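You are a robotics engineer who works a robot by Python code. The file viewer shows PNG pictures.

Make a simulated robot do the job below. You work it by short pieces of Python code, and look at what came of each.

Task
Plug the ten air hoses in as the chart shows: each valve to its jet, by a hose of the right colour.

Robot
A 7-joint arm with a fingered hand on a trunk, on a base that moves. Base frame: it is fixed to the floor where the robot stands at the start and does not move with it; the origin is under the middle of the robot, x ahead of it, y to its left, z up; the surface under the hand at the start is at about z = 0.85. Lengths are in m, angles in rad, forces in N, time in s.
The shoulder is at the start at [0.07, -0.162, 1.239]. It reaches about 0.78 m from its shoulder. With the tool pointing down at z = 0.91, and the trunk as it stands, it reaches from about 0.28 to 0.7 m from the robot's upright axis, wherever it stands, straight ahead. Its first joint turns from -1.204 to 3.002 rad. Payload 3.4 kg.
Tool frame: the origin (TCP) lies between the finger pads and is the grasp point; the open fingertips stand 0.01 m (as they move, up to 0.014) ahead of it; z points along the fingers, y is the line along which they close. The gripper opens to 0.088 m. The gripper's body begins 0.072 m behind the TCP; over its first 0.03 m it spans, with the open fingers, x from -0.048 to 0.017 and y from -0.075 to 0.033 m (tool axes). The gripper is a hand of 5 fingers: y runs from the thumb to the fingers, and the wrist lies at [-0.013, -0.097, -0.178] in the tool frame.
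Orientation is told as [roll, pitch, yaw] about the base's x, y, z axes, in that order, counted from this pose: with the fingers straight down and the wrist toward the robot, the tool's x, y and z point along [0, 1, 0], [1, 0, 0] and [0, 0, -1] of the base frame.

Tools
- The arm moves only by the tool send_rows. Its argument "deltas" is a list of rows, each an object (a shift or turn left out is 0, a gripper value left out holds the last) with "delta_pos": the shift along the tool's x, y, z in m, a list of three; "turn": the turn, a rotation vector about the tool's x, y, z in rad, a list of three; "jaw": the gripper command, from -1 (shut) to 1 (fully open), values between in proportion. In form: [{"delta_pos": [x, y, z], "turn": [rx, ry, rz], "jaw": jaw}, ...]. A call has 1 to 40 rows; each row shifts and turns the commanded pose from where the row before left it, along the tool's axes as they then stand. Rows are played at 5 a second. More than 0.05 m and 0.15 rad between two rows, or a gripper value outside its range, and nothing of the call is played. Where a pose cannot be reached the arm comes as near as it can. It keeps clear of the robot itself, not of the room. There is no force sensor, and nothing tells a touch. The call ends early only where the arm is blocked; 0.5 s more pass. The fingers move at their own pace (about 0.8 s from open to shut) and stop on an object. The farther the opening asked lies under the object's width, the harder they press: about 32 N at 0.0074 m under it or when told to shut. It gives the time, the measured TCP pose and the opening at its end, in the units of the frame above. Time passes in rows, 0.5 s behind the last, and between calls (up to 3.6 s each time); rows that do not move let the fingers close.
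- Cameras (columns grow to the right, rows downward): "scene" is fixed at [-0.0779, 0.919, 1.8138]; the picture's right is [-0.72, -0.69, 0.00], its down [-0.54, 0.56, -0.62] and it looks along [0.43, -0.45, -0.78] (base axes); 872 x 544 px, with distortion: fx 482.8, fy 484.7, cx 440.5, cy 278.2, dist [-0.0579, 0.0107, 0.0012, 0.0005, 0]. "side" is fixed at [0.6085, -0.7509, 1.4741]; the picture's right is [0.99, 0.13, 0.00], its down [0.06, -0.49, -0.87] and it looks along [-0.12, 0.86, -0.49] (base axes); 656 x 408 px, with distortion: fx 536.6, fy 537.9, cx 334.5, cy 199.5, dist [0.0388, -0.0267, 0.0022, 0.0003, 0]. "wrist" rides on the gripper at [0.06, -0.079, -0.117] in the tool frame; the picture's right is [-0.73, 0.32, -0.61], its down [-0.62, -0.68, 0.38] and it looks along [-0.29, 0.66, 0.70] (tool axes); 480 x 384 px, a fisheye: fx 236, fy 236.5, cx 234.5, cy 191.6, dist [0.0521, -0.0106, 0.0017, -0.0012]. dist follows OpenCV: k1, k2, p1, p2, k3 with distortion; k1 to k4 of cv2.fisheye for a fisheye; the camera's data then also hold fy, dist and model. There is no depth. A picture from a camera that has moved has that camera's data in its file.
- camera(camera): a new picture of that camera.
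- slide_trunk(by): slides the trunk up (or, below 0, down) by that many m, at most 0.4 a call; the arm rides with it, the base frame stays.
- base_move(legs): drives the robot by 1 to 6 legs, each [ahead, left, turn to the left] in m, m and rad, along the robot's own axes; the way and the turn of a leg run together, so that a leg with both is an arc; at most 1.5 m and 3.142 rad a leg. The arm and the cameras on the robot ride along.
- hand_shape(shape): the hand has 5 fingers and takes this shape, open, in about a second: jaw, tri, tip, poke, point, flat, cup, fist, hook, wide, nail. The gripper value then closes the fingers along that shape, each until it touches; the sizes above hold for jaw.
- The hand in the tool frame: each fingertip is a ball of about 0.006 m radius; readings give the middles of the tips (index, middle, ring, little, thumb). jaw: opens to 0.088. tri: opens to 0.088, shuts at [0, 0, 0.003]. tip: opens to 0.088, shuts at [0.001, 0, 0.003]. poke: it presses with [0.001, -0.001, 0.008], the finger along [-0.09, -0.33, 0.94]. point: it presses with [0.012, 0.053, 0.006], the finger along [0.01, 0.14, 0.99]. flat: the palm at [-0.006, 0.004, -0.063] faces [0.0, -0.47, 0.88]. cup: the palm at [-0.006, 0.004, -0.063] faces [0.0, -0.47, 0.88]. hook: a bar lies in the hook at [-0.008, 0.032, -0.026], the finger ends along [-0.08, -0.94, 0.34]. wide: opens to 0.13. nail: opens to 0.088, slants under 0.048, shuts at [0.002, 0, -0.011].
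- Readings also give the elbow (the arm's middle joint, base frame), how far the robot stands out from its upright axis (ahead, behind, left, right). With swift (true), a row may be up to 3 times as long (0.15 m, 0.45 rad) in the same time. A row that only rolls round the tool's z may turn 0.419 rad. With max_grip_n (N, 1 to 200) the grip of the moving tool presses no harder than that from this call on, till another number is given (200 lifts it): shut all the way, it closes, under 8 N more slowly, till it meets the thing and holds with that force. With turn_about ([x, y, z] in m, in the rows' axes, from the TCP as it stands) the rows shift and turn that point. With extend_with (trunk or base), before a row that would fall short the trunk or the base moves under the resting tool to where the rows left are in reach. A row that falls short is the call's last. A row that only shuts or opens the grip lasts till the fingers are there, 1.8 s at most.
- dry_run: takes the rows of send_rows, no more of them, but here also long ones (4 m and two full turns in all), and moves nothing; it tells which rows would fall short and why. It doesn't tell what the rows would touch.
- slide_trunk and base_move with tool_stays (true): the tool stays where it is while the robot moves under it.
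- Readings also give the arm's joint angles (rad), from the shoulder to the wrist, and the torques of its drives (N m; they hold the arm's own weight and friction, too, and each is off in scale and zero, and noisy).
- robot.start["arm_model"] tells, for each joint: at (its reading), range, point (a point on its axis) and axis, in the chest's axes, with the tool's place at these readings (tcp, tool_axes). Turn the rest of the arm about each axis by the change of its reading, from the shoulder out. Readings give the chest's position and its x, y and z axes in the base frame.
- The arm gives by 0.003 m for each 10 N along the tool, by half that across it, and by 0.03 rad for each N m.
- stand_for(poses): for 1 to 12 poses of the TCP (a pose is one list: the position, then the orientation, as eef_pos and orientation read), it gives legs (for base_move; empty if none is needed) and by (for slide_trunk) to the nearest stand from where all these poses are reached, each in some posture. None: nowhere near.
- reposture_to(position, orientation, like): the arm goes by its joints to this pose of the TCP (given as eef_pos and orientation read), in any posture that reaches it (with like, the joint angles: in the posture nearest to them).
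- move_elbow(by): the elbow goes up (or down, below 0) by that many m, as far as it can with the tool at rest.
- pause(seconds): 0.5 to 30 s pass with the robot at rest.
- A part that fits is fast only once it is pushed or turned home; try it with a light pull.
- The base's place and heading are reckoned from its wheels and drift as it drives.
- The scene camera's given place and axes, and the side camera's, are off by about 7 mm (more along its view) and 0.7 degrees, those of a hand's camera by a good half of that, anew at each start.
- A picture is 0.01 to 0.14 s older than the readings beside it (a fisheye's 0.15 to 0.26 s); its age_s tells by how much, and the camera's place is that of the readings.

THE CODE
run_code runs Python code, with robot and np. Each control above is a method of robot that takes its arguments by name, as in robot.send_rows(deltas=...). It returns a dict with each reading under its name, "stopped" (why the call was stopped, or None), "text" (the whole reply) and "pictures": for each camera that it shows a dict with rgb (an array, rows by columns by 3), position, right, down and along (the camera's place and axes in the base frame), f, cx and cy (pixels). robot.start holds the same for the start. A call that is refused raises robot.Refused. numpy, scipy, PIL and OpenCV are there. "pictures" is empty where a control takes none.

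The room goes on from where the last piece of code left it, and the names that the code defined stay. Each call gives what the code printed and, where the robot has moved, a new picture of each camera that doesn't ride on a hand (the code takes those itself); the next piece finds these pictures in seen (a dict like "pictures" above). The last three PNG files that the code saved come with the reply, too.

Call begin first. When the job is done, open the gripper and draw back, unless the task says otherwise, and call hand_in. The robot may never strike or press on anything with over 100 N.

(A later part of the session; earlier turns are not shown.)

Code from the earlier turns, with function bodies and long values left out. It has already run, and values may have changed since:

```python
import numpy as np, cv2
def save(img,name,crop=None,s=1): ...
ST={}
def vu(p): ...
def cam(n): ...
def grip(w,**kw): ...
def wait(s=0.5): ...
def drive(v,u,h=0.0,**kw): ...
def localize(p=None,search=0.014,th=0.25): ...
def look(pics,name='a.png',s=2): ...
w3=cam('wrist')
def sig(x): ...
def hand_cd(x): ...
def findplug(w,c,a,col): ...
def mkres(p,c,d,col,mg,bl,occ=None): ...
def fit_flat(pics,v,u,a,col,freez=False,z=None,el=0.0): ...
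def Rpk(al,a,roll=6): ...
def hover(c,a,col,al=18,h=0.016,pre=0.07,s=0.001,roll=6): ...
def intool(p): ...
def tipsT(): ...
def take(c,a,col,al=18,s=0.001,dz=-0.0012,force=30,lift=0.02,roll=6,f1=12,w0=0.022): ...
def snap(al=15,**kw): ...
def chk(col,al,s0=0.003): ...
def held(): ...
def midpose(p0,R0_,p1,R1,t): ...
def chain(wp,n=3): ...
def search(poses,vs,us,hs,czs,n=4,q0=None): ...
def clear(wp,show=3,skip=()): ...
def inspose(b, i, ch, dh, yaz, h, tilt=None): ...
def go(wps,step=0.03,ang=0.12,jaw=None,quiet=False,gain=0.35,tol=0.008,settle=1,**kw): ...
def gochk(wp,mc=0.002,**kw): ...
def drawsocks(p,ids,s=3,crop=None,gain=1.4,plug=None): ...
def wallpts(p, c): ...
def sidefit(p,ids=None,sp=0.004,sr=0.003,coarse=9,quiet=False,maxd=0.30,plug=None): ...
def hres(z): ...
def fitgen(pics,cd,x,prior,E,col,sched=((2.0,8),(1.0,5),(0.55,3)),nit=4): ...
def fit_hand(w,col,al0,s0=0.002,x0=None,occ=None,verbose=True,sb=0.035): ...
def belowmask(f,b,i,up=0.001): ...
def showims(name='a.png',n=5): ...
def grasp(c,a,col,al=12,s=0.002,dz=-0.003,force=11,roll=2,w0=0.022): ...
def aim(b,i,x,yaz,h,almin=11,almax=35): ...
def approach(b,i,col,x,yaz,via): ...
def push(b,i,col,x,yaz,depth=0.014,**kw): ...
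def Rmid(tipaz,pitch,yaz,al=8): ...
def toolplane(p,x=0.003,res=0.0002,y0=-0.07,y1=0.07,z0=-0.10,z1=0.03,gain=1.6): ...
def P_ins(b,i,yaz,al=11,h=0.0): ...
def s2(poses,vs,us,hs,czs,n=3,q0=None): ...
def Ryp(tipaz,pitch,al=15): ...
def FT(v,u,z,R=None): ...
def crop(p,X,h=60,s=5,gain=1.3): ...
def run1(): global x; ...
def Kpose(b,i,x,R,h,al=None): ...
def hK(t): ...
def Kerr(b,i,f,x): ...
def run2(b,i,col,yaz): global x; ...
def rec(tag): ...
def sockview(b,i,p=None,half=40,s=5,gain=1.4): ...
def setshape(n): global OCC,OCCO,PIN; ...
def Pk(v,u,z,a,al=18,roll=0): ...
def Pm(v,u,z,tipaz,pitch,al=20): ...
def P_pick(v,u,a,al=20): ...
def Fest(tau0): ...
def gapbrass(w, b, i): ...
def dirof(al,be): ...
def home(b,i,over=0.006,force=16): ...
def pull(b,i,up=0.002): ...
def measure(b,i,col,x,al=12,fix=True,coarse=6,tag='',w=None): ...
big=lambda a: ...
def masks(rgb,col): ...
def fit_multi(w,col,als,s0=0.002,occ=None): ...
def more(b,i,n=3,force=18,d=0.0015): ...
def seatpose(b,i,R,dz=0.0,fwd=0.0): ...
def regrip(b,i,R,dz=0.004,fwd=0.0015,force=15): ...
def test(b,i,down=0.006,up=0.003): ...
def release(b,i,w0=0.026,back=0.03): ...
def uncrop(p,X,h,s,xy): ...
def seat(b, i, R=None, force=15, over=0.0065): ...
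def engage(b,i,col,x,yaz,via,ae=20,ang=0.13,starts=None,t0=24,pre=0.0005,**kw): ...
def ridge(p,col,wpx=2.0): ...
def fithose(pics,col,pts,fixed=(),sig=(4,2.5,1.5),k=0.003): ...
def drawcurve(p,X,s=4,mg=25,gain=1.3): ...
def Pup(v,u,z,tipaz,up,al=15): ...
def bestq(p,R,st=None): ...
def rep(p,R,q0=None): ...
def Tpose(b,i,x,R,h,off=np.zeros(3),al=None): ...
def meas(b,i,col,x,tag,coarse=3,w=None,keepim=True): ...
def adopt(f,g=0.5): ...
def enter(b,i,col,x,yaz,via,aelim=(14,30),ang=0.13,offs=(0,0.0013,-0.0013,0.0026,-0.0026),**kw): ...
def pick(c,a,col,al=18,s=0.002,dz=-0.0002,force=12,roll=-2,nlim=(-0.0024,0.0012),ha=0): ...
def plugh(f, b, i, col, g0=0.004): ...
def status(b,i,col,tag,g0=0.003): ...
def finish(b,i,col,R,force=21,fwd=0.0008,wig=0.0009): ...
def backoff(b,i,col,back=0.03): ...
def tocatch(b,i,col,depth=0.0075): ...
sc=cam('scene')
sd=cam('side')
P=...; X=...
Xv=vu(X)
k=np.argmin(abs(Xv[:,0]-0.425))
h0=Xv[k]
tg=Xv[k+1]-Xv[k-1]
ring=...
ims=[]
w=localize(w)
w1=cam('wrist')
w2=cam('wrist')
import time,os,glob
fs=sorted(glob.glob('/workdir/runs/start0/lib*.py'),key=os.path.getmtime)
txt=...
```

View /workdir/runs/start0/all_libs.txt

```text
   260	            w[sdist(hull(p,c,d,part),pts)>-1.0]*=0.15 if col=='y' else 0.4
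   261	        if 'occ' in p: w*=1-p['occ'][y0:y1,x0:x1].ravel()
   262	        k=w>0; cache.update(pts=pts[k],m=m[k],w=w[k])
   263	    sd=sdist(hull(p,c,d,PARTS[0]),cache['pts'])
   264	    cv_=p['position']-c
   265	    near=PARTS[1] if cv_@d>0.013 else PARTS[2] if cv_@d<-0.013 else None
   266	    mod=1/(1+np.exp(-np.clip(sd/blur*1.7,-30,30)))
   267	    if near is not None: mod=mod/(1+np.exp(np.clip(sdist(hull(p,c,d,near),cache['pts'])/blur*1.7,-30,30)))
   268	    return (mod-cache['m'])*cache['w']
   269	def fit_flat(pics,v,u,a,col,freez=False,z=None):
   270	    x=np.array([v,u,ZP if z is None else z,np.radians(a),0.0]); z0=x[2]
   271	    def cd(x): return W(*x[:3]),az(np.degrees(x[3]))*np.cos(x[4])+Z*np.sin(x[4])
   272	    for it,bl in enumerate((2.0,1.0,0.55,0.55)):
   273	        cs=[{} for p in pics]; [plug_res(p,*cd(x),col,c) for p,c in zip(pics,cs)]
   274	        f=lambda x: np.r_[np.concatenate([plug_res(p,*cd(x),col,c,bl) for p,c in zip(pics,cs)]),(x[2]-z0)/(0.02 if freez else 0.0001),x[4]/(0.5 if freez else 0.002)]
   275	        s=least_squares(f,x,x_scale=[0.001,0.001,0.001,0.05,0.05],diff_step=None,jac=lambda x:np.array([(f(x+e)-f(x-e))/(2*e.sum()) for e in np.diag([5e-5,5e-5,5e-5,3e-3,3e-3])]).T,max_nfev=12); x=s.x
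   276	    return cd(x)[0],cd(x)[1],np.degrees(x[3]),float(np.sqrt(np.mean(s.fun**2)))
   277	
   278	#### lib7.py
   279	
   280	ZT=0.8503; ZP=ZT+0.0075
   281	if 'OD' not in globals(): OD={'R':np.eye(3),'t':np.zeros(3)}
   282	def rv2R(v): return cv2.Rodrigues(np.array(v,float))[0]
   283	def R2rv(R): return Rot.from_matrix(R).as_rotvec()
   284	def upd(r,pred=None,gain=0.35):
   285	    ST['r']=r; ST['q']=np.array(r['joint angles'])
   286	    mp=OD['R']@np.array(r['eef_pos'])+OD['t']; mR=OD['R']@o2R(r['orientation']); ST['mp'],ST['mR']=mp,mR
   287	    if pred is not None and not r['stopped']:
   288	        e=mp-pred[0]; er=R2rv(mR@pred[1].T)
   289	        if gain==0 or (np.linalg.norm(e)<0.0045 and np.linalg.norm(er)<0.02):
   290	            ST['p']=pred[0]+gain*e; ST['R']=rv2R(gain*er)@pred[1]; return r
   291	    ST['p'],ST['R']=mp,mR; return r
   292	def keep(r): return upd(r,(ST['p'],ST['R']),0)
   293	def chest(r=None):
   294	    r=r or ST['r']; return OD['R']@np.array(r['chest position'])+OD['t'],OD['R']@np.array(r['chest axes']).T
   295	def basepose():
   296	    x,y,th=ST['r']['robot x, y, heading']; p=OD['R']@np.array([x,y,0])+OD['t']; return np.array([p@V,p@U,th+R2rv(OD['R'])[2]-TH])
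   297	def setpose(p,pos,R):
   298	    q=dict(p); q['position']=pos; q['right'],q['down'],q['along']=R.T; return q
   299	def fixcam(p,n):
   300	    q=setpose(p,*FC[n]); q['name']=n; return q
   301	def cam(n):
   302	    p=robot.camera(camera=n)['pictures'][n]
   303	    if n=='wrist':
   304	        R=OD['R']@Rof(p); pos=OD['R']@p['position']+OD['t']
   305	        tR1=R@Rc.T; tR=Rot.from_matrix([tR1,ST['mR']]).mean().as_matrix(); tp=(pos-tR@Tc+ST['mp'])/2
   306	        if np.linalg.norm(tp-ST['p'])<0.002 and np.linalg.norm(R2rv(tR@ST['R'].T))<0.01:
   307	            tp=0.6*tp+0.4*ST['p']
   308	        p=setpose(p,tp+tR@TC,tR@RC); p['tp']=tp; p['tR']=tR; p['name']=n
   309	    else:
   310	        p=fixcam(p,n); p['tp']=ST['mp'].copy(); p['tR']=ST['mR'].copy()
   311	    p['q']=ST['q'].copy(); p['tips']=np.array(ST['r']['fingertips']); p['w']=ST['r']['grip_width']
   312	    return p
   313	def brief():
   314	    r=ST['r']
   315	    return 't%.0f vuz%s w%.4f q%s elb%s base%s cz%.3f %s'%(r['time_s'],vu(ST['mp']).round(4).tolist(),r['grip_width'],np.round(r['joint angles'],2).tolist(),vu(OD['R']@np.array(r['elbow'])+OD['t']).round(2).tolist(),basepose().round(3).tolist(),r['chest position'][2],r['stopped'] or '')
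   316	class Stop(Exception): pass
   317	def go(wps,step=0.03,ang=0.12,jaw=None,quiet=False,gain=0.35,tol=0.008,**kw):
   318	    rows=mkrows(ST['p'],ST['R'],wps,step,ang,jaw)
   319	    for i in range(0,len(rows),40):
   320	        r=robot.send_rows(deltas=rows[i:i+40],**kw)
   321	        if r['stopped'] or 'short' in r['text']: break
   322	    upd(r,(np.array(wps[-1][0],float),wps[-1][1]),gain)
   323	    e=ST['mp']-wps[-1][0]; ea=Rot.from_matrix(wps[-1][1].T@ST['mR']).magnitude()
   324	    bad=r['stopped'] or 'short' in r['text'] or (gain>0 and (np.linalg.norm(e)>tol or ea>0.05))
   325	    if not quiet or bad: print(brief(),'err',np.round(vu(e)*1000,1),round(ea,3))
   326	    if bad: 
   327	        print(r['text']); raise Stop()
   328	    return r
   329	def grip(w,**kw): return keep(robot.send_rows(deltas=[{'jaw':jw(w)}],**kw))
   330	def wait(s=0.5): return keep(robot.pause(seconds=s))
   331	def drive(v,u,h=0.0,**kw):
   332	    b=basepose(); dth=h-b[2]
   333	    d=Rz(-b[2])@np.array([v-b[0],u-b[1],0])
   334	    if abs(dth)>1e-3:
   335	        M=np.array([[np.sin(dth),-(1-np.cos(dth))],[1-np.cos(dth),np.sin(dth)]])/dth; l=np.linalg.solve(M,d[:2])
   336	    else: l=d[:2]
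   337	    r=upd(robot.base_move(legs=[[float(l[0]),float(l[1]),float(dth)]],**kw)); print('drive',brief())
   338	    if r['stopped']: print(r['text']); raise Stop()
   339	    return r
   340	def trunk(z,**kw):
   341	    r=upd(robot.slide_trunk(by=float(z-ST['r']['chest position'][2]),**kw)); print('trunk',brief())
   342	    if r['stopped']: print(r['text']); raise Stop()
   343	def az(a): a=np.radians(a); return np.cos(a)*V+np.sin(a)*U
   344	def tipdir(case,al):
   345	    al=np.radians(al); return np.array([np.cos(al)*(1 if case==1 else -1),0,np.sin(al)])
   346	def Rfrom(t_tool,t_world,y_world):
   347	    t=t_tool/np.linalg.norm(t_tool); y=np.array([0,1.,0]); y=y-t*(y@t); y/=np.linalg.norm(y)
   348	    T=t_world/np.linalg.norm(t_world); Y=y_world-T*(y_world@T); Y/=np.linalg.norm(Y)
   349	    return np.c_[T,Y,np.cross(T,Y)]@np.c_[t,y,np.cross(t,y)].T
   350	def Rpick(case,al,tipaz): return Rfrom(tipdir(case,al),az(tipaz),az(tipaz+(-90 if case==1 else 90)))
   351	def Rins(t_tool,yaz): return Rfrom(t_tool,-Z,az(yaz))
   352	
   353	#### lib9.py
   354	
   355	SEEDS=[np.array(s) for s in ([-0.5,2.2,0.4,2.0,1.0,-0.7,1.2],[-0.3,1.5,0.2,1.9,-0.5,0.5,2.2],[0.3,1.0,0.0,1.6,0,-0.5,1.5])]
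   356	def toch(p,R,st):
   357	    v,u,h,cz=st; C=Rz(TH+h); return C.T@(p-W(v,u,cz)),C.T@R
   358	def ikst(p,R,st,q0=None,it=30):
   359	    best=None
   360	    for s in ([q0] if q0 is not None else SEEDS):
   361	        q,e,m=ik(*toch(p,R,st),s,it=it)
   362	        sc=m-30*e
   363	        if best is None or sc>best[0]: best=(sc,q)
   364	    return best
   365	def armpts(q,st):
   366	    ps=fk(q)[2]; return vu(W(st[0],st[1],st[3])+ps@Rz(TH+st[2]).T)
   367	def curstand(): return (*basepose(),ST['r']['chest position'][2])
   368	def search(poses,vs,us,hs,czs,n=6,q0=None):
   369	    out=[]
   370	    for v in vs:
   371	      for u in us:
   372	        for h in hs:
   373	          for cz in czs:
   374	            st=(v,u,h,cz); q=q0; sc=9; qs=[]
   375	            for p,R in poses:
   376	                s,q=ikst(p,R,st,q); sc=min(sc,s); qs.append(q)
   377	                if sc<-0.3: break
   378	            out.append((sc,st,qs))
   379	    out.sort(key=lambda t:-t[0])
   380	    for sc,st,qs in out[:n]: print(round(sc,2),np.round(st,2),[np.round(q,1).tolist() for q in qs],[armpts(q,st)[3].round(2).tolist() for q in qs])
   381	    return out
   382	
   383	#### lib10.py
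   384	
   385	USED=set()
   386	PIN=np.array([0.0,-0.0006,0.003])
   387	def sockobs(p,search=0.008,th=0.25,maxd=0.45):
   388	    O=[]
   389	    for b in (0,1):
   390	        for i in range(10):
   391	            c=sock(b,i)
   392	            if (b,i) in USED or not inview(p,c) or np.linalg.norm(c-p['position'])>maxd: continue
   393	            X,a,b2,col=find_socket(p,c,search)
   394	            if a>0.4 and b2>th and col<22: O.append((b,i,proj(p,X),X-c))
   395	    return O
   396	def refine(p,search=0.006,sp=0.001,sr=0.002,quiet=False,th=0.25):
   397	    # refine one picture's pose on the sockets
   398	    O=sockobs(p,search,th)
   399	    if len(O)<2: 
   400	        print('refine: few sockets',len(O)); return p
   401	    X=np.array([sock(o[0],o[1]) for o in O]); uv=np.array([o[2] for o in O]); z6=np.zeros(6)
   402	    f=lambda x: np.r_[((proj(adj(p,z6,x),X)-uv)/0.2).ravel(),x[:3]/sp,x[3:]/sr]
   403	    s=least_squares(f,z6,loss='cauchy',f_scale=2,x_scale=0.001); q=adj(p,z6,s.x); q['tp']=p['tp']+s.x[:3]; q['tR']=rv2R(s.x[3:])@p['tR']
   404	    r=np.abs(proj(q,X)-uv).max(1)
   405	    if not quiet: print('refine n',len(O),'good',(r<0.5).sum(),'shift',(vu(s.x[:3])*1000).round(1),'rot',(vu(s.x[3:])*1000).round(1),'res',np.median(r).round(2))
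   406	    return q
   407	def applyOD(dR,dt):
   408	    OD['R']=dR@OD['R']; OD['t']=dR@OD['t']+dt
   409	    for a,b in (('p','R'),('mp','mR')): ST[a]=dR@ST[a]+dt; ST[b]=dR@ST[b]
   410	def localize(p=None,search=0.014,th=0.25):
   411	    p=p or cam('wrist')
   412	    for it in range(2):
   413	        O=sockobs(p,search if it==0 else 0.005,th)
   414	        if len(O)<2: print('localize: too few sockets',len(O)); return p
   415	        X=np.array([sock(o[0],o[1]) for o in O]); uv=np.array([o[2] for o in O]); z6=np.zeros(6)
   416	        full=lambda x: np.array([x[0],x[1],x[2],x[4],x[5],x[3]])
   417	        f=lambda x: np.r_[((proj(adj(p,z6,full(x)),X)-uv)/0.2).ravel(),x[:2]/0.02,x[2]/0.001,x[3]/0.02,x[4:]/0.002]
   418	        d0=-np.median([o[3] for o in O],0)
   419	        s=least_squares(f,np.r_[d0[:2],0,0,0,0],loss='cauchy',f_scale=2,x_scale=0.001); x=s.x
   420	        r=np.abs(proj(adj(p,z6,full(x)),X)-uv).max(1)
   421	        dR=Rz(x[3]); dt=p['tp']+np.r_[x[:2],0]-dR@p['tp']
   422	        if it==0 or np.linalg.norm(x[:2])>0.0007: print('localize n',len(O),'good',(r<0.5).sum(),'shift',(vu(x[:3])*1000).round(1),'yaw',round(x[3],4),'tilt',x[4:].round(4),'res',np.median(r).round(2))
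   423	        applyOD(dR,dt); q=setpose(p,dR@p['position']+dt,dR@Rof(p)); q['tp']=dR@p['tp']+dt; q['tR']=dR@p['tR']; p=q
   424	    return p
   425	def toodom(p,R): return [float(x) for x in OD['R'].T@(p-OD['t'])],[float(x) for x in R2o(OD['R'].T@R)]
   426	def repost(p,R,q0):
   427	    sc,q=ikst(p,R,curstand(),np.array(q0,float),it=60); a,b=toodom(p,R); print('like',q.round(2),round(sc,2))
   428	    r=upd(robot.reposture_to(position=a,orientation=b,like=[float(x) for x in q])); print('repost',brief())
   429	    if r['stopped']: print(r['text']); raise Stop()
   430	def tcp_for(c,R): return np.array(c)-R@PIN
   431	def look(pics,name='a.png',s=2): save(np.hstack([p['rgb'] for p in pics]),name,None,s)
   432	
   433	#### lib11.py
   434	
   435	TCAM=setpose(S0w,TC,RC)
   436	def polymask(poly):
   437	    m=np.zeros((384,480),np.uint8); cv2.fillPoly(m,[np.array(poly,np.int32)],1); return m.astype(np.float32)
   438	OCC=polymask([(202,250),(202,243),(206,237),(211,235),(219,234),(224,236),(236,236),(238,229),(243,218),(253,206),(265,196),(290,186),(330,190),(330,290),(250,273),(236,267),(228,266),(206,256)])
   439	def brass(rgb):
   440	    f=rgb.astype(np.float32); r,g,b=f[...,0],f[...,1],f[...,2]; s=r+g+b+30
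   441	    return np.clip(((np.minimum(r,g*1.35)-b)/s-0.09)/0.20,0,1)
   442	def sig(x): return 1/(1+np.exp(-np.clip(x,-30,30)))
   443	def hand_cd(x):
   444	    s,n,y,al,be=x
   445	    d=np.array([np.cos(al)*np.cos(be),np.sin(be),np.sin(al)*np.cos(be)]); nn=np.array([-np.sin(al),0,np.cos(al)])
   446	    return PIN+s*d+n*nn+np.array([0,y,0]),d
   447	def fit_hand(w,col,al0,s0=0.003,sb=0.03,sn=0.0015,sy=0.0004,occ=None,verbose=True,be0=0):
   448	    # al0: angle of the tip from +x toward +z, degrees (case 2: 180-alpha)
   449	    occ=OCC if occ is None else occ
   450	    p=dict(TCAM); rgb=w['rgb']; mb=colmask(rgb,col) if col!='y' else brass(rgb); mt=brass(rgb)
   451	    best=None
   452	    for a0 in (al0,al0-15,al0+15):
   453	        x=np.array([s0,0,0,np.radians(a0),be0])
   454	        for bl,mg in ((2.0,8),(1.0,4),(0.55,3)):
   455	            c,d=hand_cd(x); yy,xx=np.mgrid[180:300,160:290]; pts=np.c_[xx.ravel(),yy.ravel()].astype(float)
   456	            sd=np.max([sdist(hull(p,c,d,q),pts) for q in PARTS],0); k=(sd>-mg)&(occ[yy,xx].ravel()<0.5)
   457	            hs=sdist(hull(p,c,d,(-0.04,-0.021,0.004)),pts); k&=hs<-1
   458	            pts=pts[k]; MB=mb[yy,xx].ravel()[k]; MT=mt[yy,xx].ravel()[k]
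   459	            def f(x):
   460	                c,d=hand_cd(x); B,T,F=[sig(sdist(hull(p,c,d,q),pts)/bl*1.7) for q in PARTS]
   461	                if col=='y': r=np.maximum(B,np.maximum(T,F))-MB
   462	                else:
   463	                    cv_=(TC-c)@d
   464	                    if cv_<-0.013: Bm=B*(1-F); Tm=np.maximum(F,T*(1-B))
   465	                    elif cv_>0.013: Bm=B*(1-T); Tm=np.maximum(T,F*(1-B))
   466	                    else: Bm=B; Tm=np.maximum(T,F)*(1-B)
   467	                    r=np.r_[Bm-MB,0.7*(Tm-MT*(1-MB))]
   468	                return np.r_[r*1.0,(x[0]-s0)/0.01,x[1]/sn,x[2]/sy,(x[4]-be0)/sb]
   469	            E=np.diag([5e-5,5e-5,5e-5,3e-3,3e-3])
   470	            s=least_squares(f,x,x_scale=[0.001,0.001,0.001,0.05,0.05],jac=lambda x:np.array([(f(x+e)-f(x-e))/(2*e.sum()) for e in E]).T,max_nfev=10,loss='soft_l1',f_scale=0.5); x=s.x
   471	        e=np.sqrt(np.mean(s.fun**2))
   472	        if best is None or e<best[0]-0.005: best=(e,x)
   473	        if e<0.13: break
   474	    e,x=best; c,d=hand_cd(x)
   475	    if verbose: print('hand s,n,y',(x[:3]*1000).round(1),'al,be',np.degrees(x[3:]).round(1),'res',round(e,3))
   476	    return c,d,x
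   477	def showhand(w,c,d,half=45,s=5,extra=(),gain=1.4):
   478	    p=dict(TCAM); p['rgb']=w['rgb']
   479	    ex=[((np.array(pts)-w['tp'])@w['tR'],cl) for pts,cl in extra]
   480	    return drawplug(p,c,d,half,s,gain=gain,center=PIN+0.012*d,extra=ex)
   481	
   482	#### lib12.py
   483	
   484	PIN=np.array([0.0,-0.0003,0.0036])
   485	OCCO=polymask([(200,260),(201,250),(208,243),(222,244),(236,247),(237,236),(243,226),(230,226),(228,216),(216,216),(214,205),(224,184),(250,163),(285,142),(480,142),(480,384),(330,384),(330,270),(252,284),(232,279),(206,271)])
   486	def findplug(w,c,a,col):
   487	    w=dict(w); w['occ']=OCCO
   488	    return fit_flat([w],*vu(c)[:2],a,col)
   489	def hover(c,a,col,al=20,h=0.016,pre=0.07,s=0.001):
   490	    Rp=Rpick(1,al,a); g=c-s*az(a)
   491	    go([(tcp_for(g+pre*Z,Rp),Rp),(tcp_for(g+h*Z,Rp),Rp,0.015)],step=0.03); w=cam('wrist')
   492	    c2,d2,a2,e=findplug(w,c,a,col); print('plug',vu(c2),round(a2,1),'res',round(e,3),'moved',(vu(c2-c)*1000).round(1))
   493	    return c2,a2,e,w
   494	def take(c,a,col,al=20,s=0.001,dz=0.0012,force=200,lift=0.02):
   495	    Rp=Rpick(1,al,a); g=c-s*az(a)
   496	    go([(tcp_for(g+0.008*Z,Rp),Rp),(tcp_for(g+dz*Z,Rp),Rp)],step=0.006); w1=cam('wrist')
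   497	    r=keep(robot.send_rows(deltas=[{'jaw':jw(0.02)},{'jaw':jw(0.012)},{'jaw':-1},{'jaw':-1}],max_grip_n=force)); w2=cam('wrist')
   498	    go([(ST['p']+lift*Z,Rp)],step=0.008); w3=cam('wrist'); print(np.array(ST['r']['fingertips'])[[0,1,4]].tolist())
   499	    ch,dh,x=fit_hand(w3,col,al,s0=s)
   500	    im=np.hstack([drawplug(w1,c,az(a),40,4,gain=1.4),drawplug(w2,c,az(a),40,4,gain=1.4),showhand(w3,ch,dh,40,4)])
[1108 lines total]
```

View /workdir/runs/start0/all_libs.txt

```text
   500	    im=np.hstack([drawplug(w1,c,az(a),40,4,gain=1.4),drawplug(w2,c,az(a),40,4,gain=1.4),showhand(w3,ch,dh,40,4)])
   501	    return ch,dh,x,im
   502	
   503	#### lib13.py
   504	
   505	def masks(rgb,col):
   506	    f=rgb.astype(np.float32); r,g,b=f[...,0],f[...,1],f[...,2]; s=r+g+b+20
   507	    br=np.clip(((np.minimum(r,g*1.4)-b)/s-0.10)/0.22,0,1)*np.clip((r-25)/20,0,1)
   508	    if col=='y': return br,br
   509	    if col=='b': m=np.clip(((b-np.maximum(r,g*0.8))/s-0.05)/0.16,0,1)*np.clip((b-30)/25,0,1)
   510	    else: m=np.clip(((r-1.6*g)/s+0.06)/0.30,0,1)*np.clip((r-30)/25,0,1)
   511	    return m,br*(1-m)
   512	def mkres(p,c,d,col,mg,bl,occ=None):
   513	    hs=[hull(p,c,d,q) for q in PARTS]; h=np.concatenate(hs); H,Wd=p['rgb'].shape[:2]
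   514	    x0,y0=np.maximum(np.floor(h.min(0)-mg-1).astype(int),0); x1,y1=np.minimum(np.ceil(h.max(0)+mg+2).astype(int),[Wd,H])
   515	    if x1<=x0 or y1<=y0: return lambda c,d: np.zeros(1)
   516	    yy,xx=np.mgrid[y0:y1,x0:x1]; pts=np.c_[xx.ravel(),yy.ravel()].astype(float)
   517	    MB,MT=[m.ravel() for m in masks(p['rgb'][y0:y1,x0:x1],col)]
   518	    sds=[sdist(q,pts) for q in hs]; k=np.max(sds,0)>-mg
   519	    occ=p.get('occ') if occ is None else occ
   520	    if occ is not None: k&=occ[y0:y1,x0:x1].ravel()<0.5
   521	    k&=(sdist(hull(p,c,d,(-0.045,-0.022,0.004)),pts)<-1)|(sds[0]>1)
   522	    pts=pts[k];MB=MB[k];MT=MT[k]
   523	    def f(c,d):
   524	        B,T,F=[sig(sdist(hull(p,c,d,q),pts)/bl*1.7) for q in PARTS]
   525	        if col=='y': return np.maximum(B,np.maximum(T,F))-MB
   526	        cv_=(p['position']-c)@d
   527	        if cv_<-0.013: Bm=B*(1-F); Tm=np.maximum(F,T*(1-B))
   528	        elif cv_>0.013: Bm=B*(1-T); Tm=np.maximum(T,F*(1-B))
   529	        else: Bm=B; Tm=np.maximum(T,F)*(1-B)
   530	        return np.r_[Bm-MB,0.6*(Tm-MT)]
   531	    return f
   532	def fitgen(pics,cd,x,prior,E,col,sched=((2.0,8),(1.0,5),(0.55,3))):
   533	    x=np.array(x,float); E=np.array(E,float)
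   534	    for bl,mg in sched:
   535	        fs=[mkres(p,*cd(x),col,mg,bl) for p in pics]
   536	        def f(x):
   537	            c,d=cd(x); return np.r_[np.concatenate([g(c,d) for g in fs]),prior(x)]
   538	        s=least_squares(f,x,x_scale=E*20,jac=lambda x:np.array([(f(x+e)-f(x-e))/(2*e.sum()) for e in np.diag(E)]).T,max_nfev=10,loss='soft_l1',f_scale=0.6); x=s.x
   539	    return x,float(np.sqrt(np.mean(s.fun**2)))
   540	def fit_flat(pics,v,u,a,col,freez=False,z=None,el=0.0):
   541	    z0=ZP if z is None else z
   542	    def cd(x): return W(*x[:3]),az(np.degrees(x[3]))*np.cos(x[4])+Z*np.sin(x[4])
   543	    x,e=fitgen(pics,cd,[v,u,z0,np.radians(a),el],lambda x:np.array([(x[2]-z0)/(0.02 if freez else 0.0001),(x[4]-el)/(0.5 if freez else 0.002)]),[5e-5,5e-5,5e-5,3e-3,3e-3],col,((2.5,10),(1.5,6),(0.8,4),(0.55,3)))
   544	    return cd(x)[0],cd(x)[1],float(np.degrees(x[3])),e
   545	def fit_hand(w,col,al0,s0=0.001,sb=0.03,sn=0.0015,sy=0.0004,occ=None,verbose=True,be0=0):
   546	    p=dict(TCAM); p['rgb']=w['rgb']; p['occ']=OCC if occ is None else occ; best=None
   547	    for a0 in (al0,al0-15,al0+15):
   548	        x,e=fitgen([p],hand_cd,[s0,0,0,np.radians(a0),be0],lambda x:np.array([(x[0]-s0)/0.01,x[1]/sn,x[2]/sy,(x[4]-be0)/sb]),[5e-5,5e-5,5e-5,3e-3,3e-3],col)
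   549	        if best is None or e<best[0]-0.005: best=(e,x)
   550	        if e<0.14: break
   551	    e,x=best; c,d=hand_cd(x)
   552	    if verbose: print('hand s,n,y',(x[:3]*1000).round(1),'al,be',np.degrees(x[3:]).round(1),'res',round(e,3))
   553	    return c,d,x
   554	
   555	#### lib14.py
   556	
   557	def Rpk(al,a,roll=6): return rv2R(-az(a)*np.radians(roll))@Rpick(1,al,a)
   558	def hover(c,a,col,al=18,h=0.016,pre=0.07,s=0.001,roll=6):
   559	    Rp=Rpk(al,a,roll); g=c-s*az(a)
   560	    wp=[(tcp_for(g+pre*Z,Rp),Rp)] if pre else []
   561	    go(wp+[(tcp_for(g+h*Z,Rp),Rp,0.015)],step=0.03); w=cam('wrist')
   562	    c2,d2,a2,e=findplug(w,c,a,col); print('plug',vu(c2),round(a2,1),'res',round(e,3),'moved',(vu(c2-c)*1000).round(1))
   563	    return c2,a2,e,w
   564	def take(c,a,col,al=18,s=0.001,dz=-0.0012,force=30,lift=0.02,roll=6):
   565	    Rp=Rpk(al,a,roll); g=c-s*az(a)
   566	    go([(tcp_for(g+0.006*Z,Rp),Rp),(tcp_for(g+dz*Z,Rp),Rp)],step=0.005,gain=0); w1=cam('wrist'); print(np.array(ST['r']['fingertips'])[[0,1,4]].tolist())
   567	    r=keep(robot.send_rows(deltas=[{'jaw':jw(0.02)},{'jaw':-1},{'jaw':-1}],max_grip_n=8)); print(r['grip_width'],np.array(r['fingertips'])[[0,1,4]].tolist())
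   568	    r=keep(robot.send_rows(deltas=[{'jaw':-1},{'jaw':-1},{}],max_grip_n=force)); w2=cam('wrist'); print(r['grip_width'],np.array(r['fingertips'])[[0,1,4]].tolist())
   569	    go([(ST['p']+lift*Z,Rp)],step=0.008); w3=cam('wrist'); print(np.array(ST['r']['fingertips'])[[0,1,4]].tolist())
   570	    ch,dh,x=fit_hand(w3,col,al,s0=s)
   571	    im=np.hstack([drawplug(w1,c,az(a),40,4,gain=1.4),drawplug(w2,c,az(a),40,4,gain=1.4),showhand(w3,ch,dh,40,4)])
   572	    return ch,dh,x,im
   573	
   574	def tipsT(): return (np.array(ST['r']['fingertips'])[[0,1,4]]*1000).round(1).tolist()
   575	def take(c,a,col,al=18,s=0.001,dz=-0.0012,force=30,lift=0.02,roll=6,f1=12,w0=0.022):
   576	    Rp=Rpk(al,a,roll); g=c-s*az(a)
   577	    go([(tcp_for(g+0.007*Z,Rp),Rp)],step=0.01,jaw=jw(w0),quiet=True)
   578	    go([(tcp_for(g+dz*Z,Rp),Rp)],step=0.004,gain=0); w1=cam('wrist'); print(tipsT())
   579	    r=keep(robot.send_rows(deltas=[{'jaw':-1},{'jaw':-1}],max_grip_n=f1)); print(r['grip_width'],tipsT(),ST['mp'][2])
   580	    r=keep(robot.send_rows(deltas=[{'jaw':-1},{'jaw':-1},{}],max_grip_n=force)); w2=cam('wrist'); print(r['grip_width'],tipsT(),ST['mp'][2])
   581	    go([(ST['p']+lift*Z,Rp)],step=0.008); w3=cam('wrist'); print(tipsT())
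   582	    ch,dh,x=fit_hand(w3,col,al,s0=s)
   583	    im=np.hstack([drawplug(w1,c,az(a),40,4,gain=1.4),drawplug(w2,c,az(a),40,4,gain=1.4),showhand(w3,ch,dh,40,4)])
   584	    return ch,dh,x,im
   585	
   586	#### lib15.py
   587	
   588	HS={'cam':((0.060,-0.092,-0.133),0.015),'stalk':((0.04,-0.08,-0.135),0.008),'flange':((-0.013,-0.072,-0.143),0.046),'wrist':((-0.013,-0.097,-0.178),0.056),
   589	 'heel':((-0.013,-0.045,-0.10),0.034),'palm':((-0.012,-0.005,-0.08),0.03),'thb':((0.003,-0.034,-0.06),0.014),'thmcp':((0.001,-0.033,-0.045),0.010),'thip':((0,-0.022,-0.018),0.008),
   590	 'idip':((0.0065,0.024,-0.009),0.007),'ipip':((0.008,0.033,-0.03),0.008),'imcp':((0.012,0.022,-0.072),0.011),'mdip':((-0.007,0.026,-0.009),0.007),'mpip':((-0.007,0.035,-0.03),0.008),
   591	 'lpip':((-0.037,0.015,-0.036),0.007),'ldip':((-0.034,-0.002,-0.04),0.007),'rpip':((-0.023,0.02,-0.031),0.007),'lmcp':((-0.038,0.012,-0.07),0.011)}
   592	BOX={'table':(0.242,0.80,-0.9,0.89,0.80,0.8503),'valve':(0.312,0.360,0.09,0.485,0.85,0.890),'vsock':(0.334,0.354,0.106,0.468,0.85,0.895),'coil':(0.278,0.312,0.10,0.475,0.85,0.886),'jet':(0.472,0.520,0.09,0.485,0.85,0.890),'jsock':(0.494,0.514,0.106,0.468,0.85,0.895),'noz':(0.52,0.545,0.11,0.465,0.86,0.878),'wall':(0.80,1.0,-2,2,0,3)}
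   593	def clear(wp,show=3,skip=()):
   594	    best={}
   595	    P=[wp[0][:2]]
   596	    for a,b in zip(wp[:-1],wp[1:]):
   597	        k=int(max(1,np.ceil(np.linalg.norm(R2rv(a[1].T@b[1]))/0.1),np.ceil(np.linalg.norm(a[0]-b[0])/0.015)))
   598	        P+=[midpose(a[0],a[1],b[0],b[1],i/k) for i in range(1,k+1)]
   599	    names=list(HS); C=np.array([HS[n][0] for n in names]); r=np.array([HS[n][1] for n in names])
   600	    for j,(p,R) in enumerate(P):
   601	        X=vu(p+C@R.T); D={}
   602	        for n,b in BOX.items():
   603	            lo=np.array(b[0::2]); hi=np.array(b[1::2]); q=np.maximum(lo-X,X-hi); D[n]=np.linalg.norm(np.maximum(q,0),axis=1)+np.minimum(q.max(1),0)-r
   604	        t=np.clip((X[:,0]-0.57)*0.497+(X[:,2]-0.85)*0.868,0,0.306); du=np.maximum(0,np.maximum(0.24-X[:,1],X[:,1]-0.662))
   605	        D['chart']=np.sqrt((X[:,0]-0.57-0.497*t)**2+(X[:,2]-0.85-0.868*t)**2+du**2)-r
   606	        for (b,i) in USED:
   607	            s=vu(sock(b,i)); h=np.hypot(X[:,0]-s[0],X[:,1]-s[1])
   608	            D['plug%d_%d'%(b,i)]=np.minimum(np.hypot(np.maximum(h-0.0075,0),np.maximum(X[:,2]-0.921,0)),np.hypot(np.maximum(h-0.004,0),np.maximum(X[:,2]-0.95,0)))-r
   609	        for n,d in D.items():
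   610	            if n in skip: continue
   611	            k=d.argmin()
   612	            if n not in best or d[k]<best[n][0]: best[n]=(d[k],names[k],j)
   613	    L=sorted(best.items(),key=lambda t:t[1][0])
   614	    if show: print('clear',[(n,round(v[0]*1000),v[1],'%d/%d'%(v[2],len(P)-1)) for n,v in L[:show]])
   615	    return L[0][1][0]
   616	def inspose(b,i,ch,dh,yaz,h,tilt=None):
   617	    # tool pose with the plug's tip end h above the socket top
   618	    R=Rins(dh,yaz)
   619	    if tilt is not None: R=tilt@R
   620	    return sock(b,i)+h*Z-R@(ch+0.025*dh),R
   621	
   622	#### lib16.py
   623	
   624	def go(wps,step=0.03,ang=0.12,jaw=None,quiet=False,gain=0.35,tol=0.008,settle=1,**kw):
   625	    rows=mkrows(ST['p'],ST['R'],wps,step,ang,jaw)+[{}]*settle
   626	    for i in range(0,len(rows),40):
   627	        r=robot.send_rows(deltas=rows[i:i+40],**kw)
   628	        if r['stopped'] or 'short' in r['text']: break
   629	    upd(r,(np.array(wps[-1][0],float),wps[-1][1]),gain)
   630	    e=ST['mp']-wps[-1][0]; ea=Rot.from_matrix(wps[-1][1].T@ST['mR']).magnitude()
   631	    bad=r['stopped'] or 'short' in r['text'] or (gain>0 and (np.linalg.norm(e)>tol or ea>0.05))
   632	    if not quiet or bad: print(brief(),'err',np.round(vu(e)*1000,1),round(ea,3))
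   633	    if bad: 
   634	        print('\n'.join(l for l in r['text'].split('\n') if 'row' in l or 'block' in l or 'stop' in l)); raise Stop()
   635	    return r
   636	def gochk(wp,mc=0.002,**kw):
   637	    t=dry(wp)
   638	    if not t.startswith('every'): print(t.split('fingertips')[0]); raise Stop()
   639	    if mc is not None and clear([(ST['p'],ST['R'])]+list(wp),0)<mc: clear([(ST['p'],ST['R'])]+list(wp)); raise Stop()
   640	    return go(wp,**kw)
   641	def drawsocks(p,ids,s=3,crop=None,gain=1.4,plug=None):
   642	    im=cv2.resize(p['rgb'],None,fx=s,fy=s,interpolation=cv2.INTER_CUBIC); im=(255*(im/255.)**(1/gain)).astype(np.uint8)
   643	    T=lambda uv: np.round(((uv+0.5)*s-0.5)*16).astype(np.int32)
   644	    for b,i in ids:
   645	        c=sock(b,i)
   646	        if not inview(p,c,0): continue
   647	        cv2.polylines(im,[T(hull(p,c,Z,(-0.005,0,0.010)))],True,(0,255,255),1,cv2.LINE_AA,4)
   648	        cv2.polylines(im,[T(proj(p,circ(c,Z,0,0.0046)))],True,(255,0,255),1,cv2.LINE_AA,4)
   649	    if plug is not None:
   650	        for part in PARTS: cv2.polylines(im,[T(hull(p,plug[0],plug[1],part))],True,(0,255,0),1,cv2.LINE_AA,4)
   651	    if crop: im=im[crop[1]*s:crop[3]*s,crop[0]*s:crop[2]*s]
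   652	    return im
   653	
   654	#### lib17.py
   655	
   656	def wallpts(p,c):
   657	    # points on the dark side wall's outline, and a twin of each 0.6 mm outside
   658	    e=p['position']-c; hgt=e[2]; e=e*[1,1,0]; D=np.linalg.norm(e); e/=D; t=np.cross(Z,e); r=0.010
   659	    X=[];Y=[];Wt=[]
   660	    for sgn in (1,-1):
   661	        for z in (-0.001,-0.002,-0.003,-0.004):
   662	            a=c+sgn*t*r*np.sqrt(1-(r/D)**2)+e*r*r/D+z*Z; X.append(a); Y.append(a+sgn*t*0.0006); Wt.append(1.0)
   663	    for an in (-0.9,-0.45,0,0.45,0.9):
   664	        a=c+r*(np.cos(an)*e+np.sin(an)*t)
   665	        if hgt>-0.002: X.append(a-0.005*Z); Y.append(a-0.0056*Z); Wt.append(0.5)
   666	        if hgt<0.03: X.append(a); Y.append(a+0.0006*Z); Wt.append(0.4)
   667	        else:
   668	            a=c+r*(-np.cos(an)*e+np.sin(an)*t); X.append(a); Y.append(a+0.0006*Z); Wt.append(0.4)
   669	    return np.array(X),np.array(Y),np.array(Wt)
   670	def sidefit(p,ids=None,sp=0.004,sr=0.003,coarse=9,quiet=False,maxd=0.30,plug=None):
   671	    g=np.sqrt(p['rgb'].astype(np.float32).max(2)+2)
   672	    if ids is None: ids=[(b,i) for b in (0,1) for i in range(10)]
   673	    ids=[k for k in ids if inview(p,sock(*k),6) and np.linalg.norm(sock(*k)-p['position'])<maxd]
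   674	    L=[wallpts(p,sock(*k)) for k in ids]; X,Y,Wt=[np.concatenate([l[j] for l in L]) for j in range(3)]
   675	    near=np.concatenate([np.full(len(l[2]),np.linalg.norm(sock(*k)-p['position'])<0.19) for l,k in zip(L,ids)])
   676	    def S(uv): return cv2.remap(g,uv[...,0].astype(np.float32),uv[...,1].astype(np.float32),cv2.INTER_LINEAR,borderMode=cv2.BORDER_REPLICATE)
   677	    def un(q):
   678	        uv=proj(q,X); n=proj(q,Y)-uv; n/=np.linalg.norm(n,axis=1)[:,None]; return uv,n
   679	    z6=np.zeros(6); x=z6.copy(); uv,n=un(p)
   680	    occ=cv2.dilate(OCC,np.ones((7,7),np.uint8))
   681	    if plug is not None:
   682	        for part in PARTS: cv2.fillPoly(occ,[np.round(hull(TCAM,plug[0],plug[1],part)).astype(np.int32)],1)
   683	        occ=cv2.dilate(occ,np.ones((5,5),np.uint8))
   684	    if coarse:
   685	        sh=np.array([(a,b) for a in range(-coarse,coarse+1) for b in range(-coarse,coarse+1)],float)
   686	        k=near if near.sum()>15 else np.ones(len(X),bool)
   687	        sc=((np.clip(S(uv[k][None]+1.5*n[k]+sh[:,None])-S(uv[k][None]-1.5*n[k]+sh[:,None]),-3,3))*Wt[k]).sum(1)-0.02*(sh**2).sum(1)
   688	        s0=sh[sc.argmax()]
   689	        x=least_squares(lambda x:np.r_[(proj(adj(p,z6,x),X[k][::3])-uv[k][::3]-s0).ravel()/2,x[:3]/sp,x[3:]/sr],z6,x_scale=0.001,max_nfev=4).x
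   690	    for rng in (3.0,2.0,1.5):
   691	        q=adj(p,z6,x); uv,n=un(q); ts=np.arange(-rng,rng+0.01,0.25)
   692	        G=S(uv[:,None]+(ts+0.7)[None,:,None]*n[:,None])-S(uv[:,None]+(ts-0.7)[None,:,None]*n[:,None])
   693	        j=G.argmax(1); Gm=G.max(1); Gw=np.clip(G-0.6*Gm[:,None],0,None); t=(Gw*ts).sum(1)/(Gw.sum(1)+1e-9)
   694	        ii=np.clip(np.round(uv).astype(int),[0,0],[479,383])
   695	        ok=(Gm>0.8)&(j>0)&(j<len(ts)-1)&(occ[ii[:,1],ii[:,0]]<0.5)&(uv[:,0]>3)&(uv[:,1]>3)&(uv[:,0]<476)&(uv[:,1]<380)
   696	        tg=(uv+t[:,None]*n)[ok]; nn=n[ok]; ww=Wt[ok]; XX=X[ok]
   697	        f=lambda x: np.r_[(((proj(adj(p,z6,x[:6]),XX)-tg)*nn).sum(1)+x[6])*ww/0.45,x[:3]/sp,x[3:6]/sr,x[6]/0.3]
   698	        s=least_squares(f,np.r_[x,0],loss='cauchy',f_scale=1.2,x_scale=[0.001]*6+[0.3],max_nfev=6); x=s.x[:6]
   699	    r=s.fun[:ok.sum()]*0.45/ww; sdv=np.sqrt(np.diag(np.linalg.inv(s.jac.T@s.jac)))
   700	    q=adj(p,z6,x); q['tp']=p['tp']+x[:3]; q['tR']=rv2R(x[3:])@p['tR']; q['fit']=(int(ok.sum()),int((abs(r)<0.6).sum()),float(sdv[:3].max())); q['dx']=x
   701	    if not quiet: print('sidefit n',ok.sum(),'good',(abs(r)<0.6).sum(),'shift',(vu(x[:3])*1000).round(1),'rot',(vu(x[3:])*1000).round(1),'sd',(sdv[:3]*1000).round(1),'bias',round(s.x[6],2))
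   702	    return q
   703	
   704	#### lib18.py
   705	
   706	import time
   707	def fitgen(pics,cd,x,prior,E,col,sched=((2.0,8),(1.0,5),(0.55,3)),nit=4):
   708	    x=np.array(x,float); E=np.array(E,float)
   709	    for bl,mg in sched:
   710	        fs=[mkres(p,*cd(x),col,mg,bl) for p in pics]
   711	        def f(x):
   712	            c,d=cd(x); return np.r_[np.concatenate([g(c,d) for g in fs]),prior(x)]
   713	        npri=len(prior(x))
   714	        for it in range(nit):
   715	            r=f(x); J=np.array([(f(x+e)-r) for e in np.diag(E)]).T
   716	            w=1/np.sqrt(1+(r/0.6)**2); w[-npri:]=1
   717	            dx=-np.linalg.solve(J.T@(J*w[:,None])+1e-5*np.eye(len(x)),J.T@(r*w))*1.3
   718	            m=np.abs(dx).max()
   719	            if m>60: dx*=60/m
   720	            x=x+dx*E
[1108 lines total]
```

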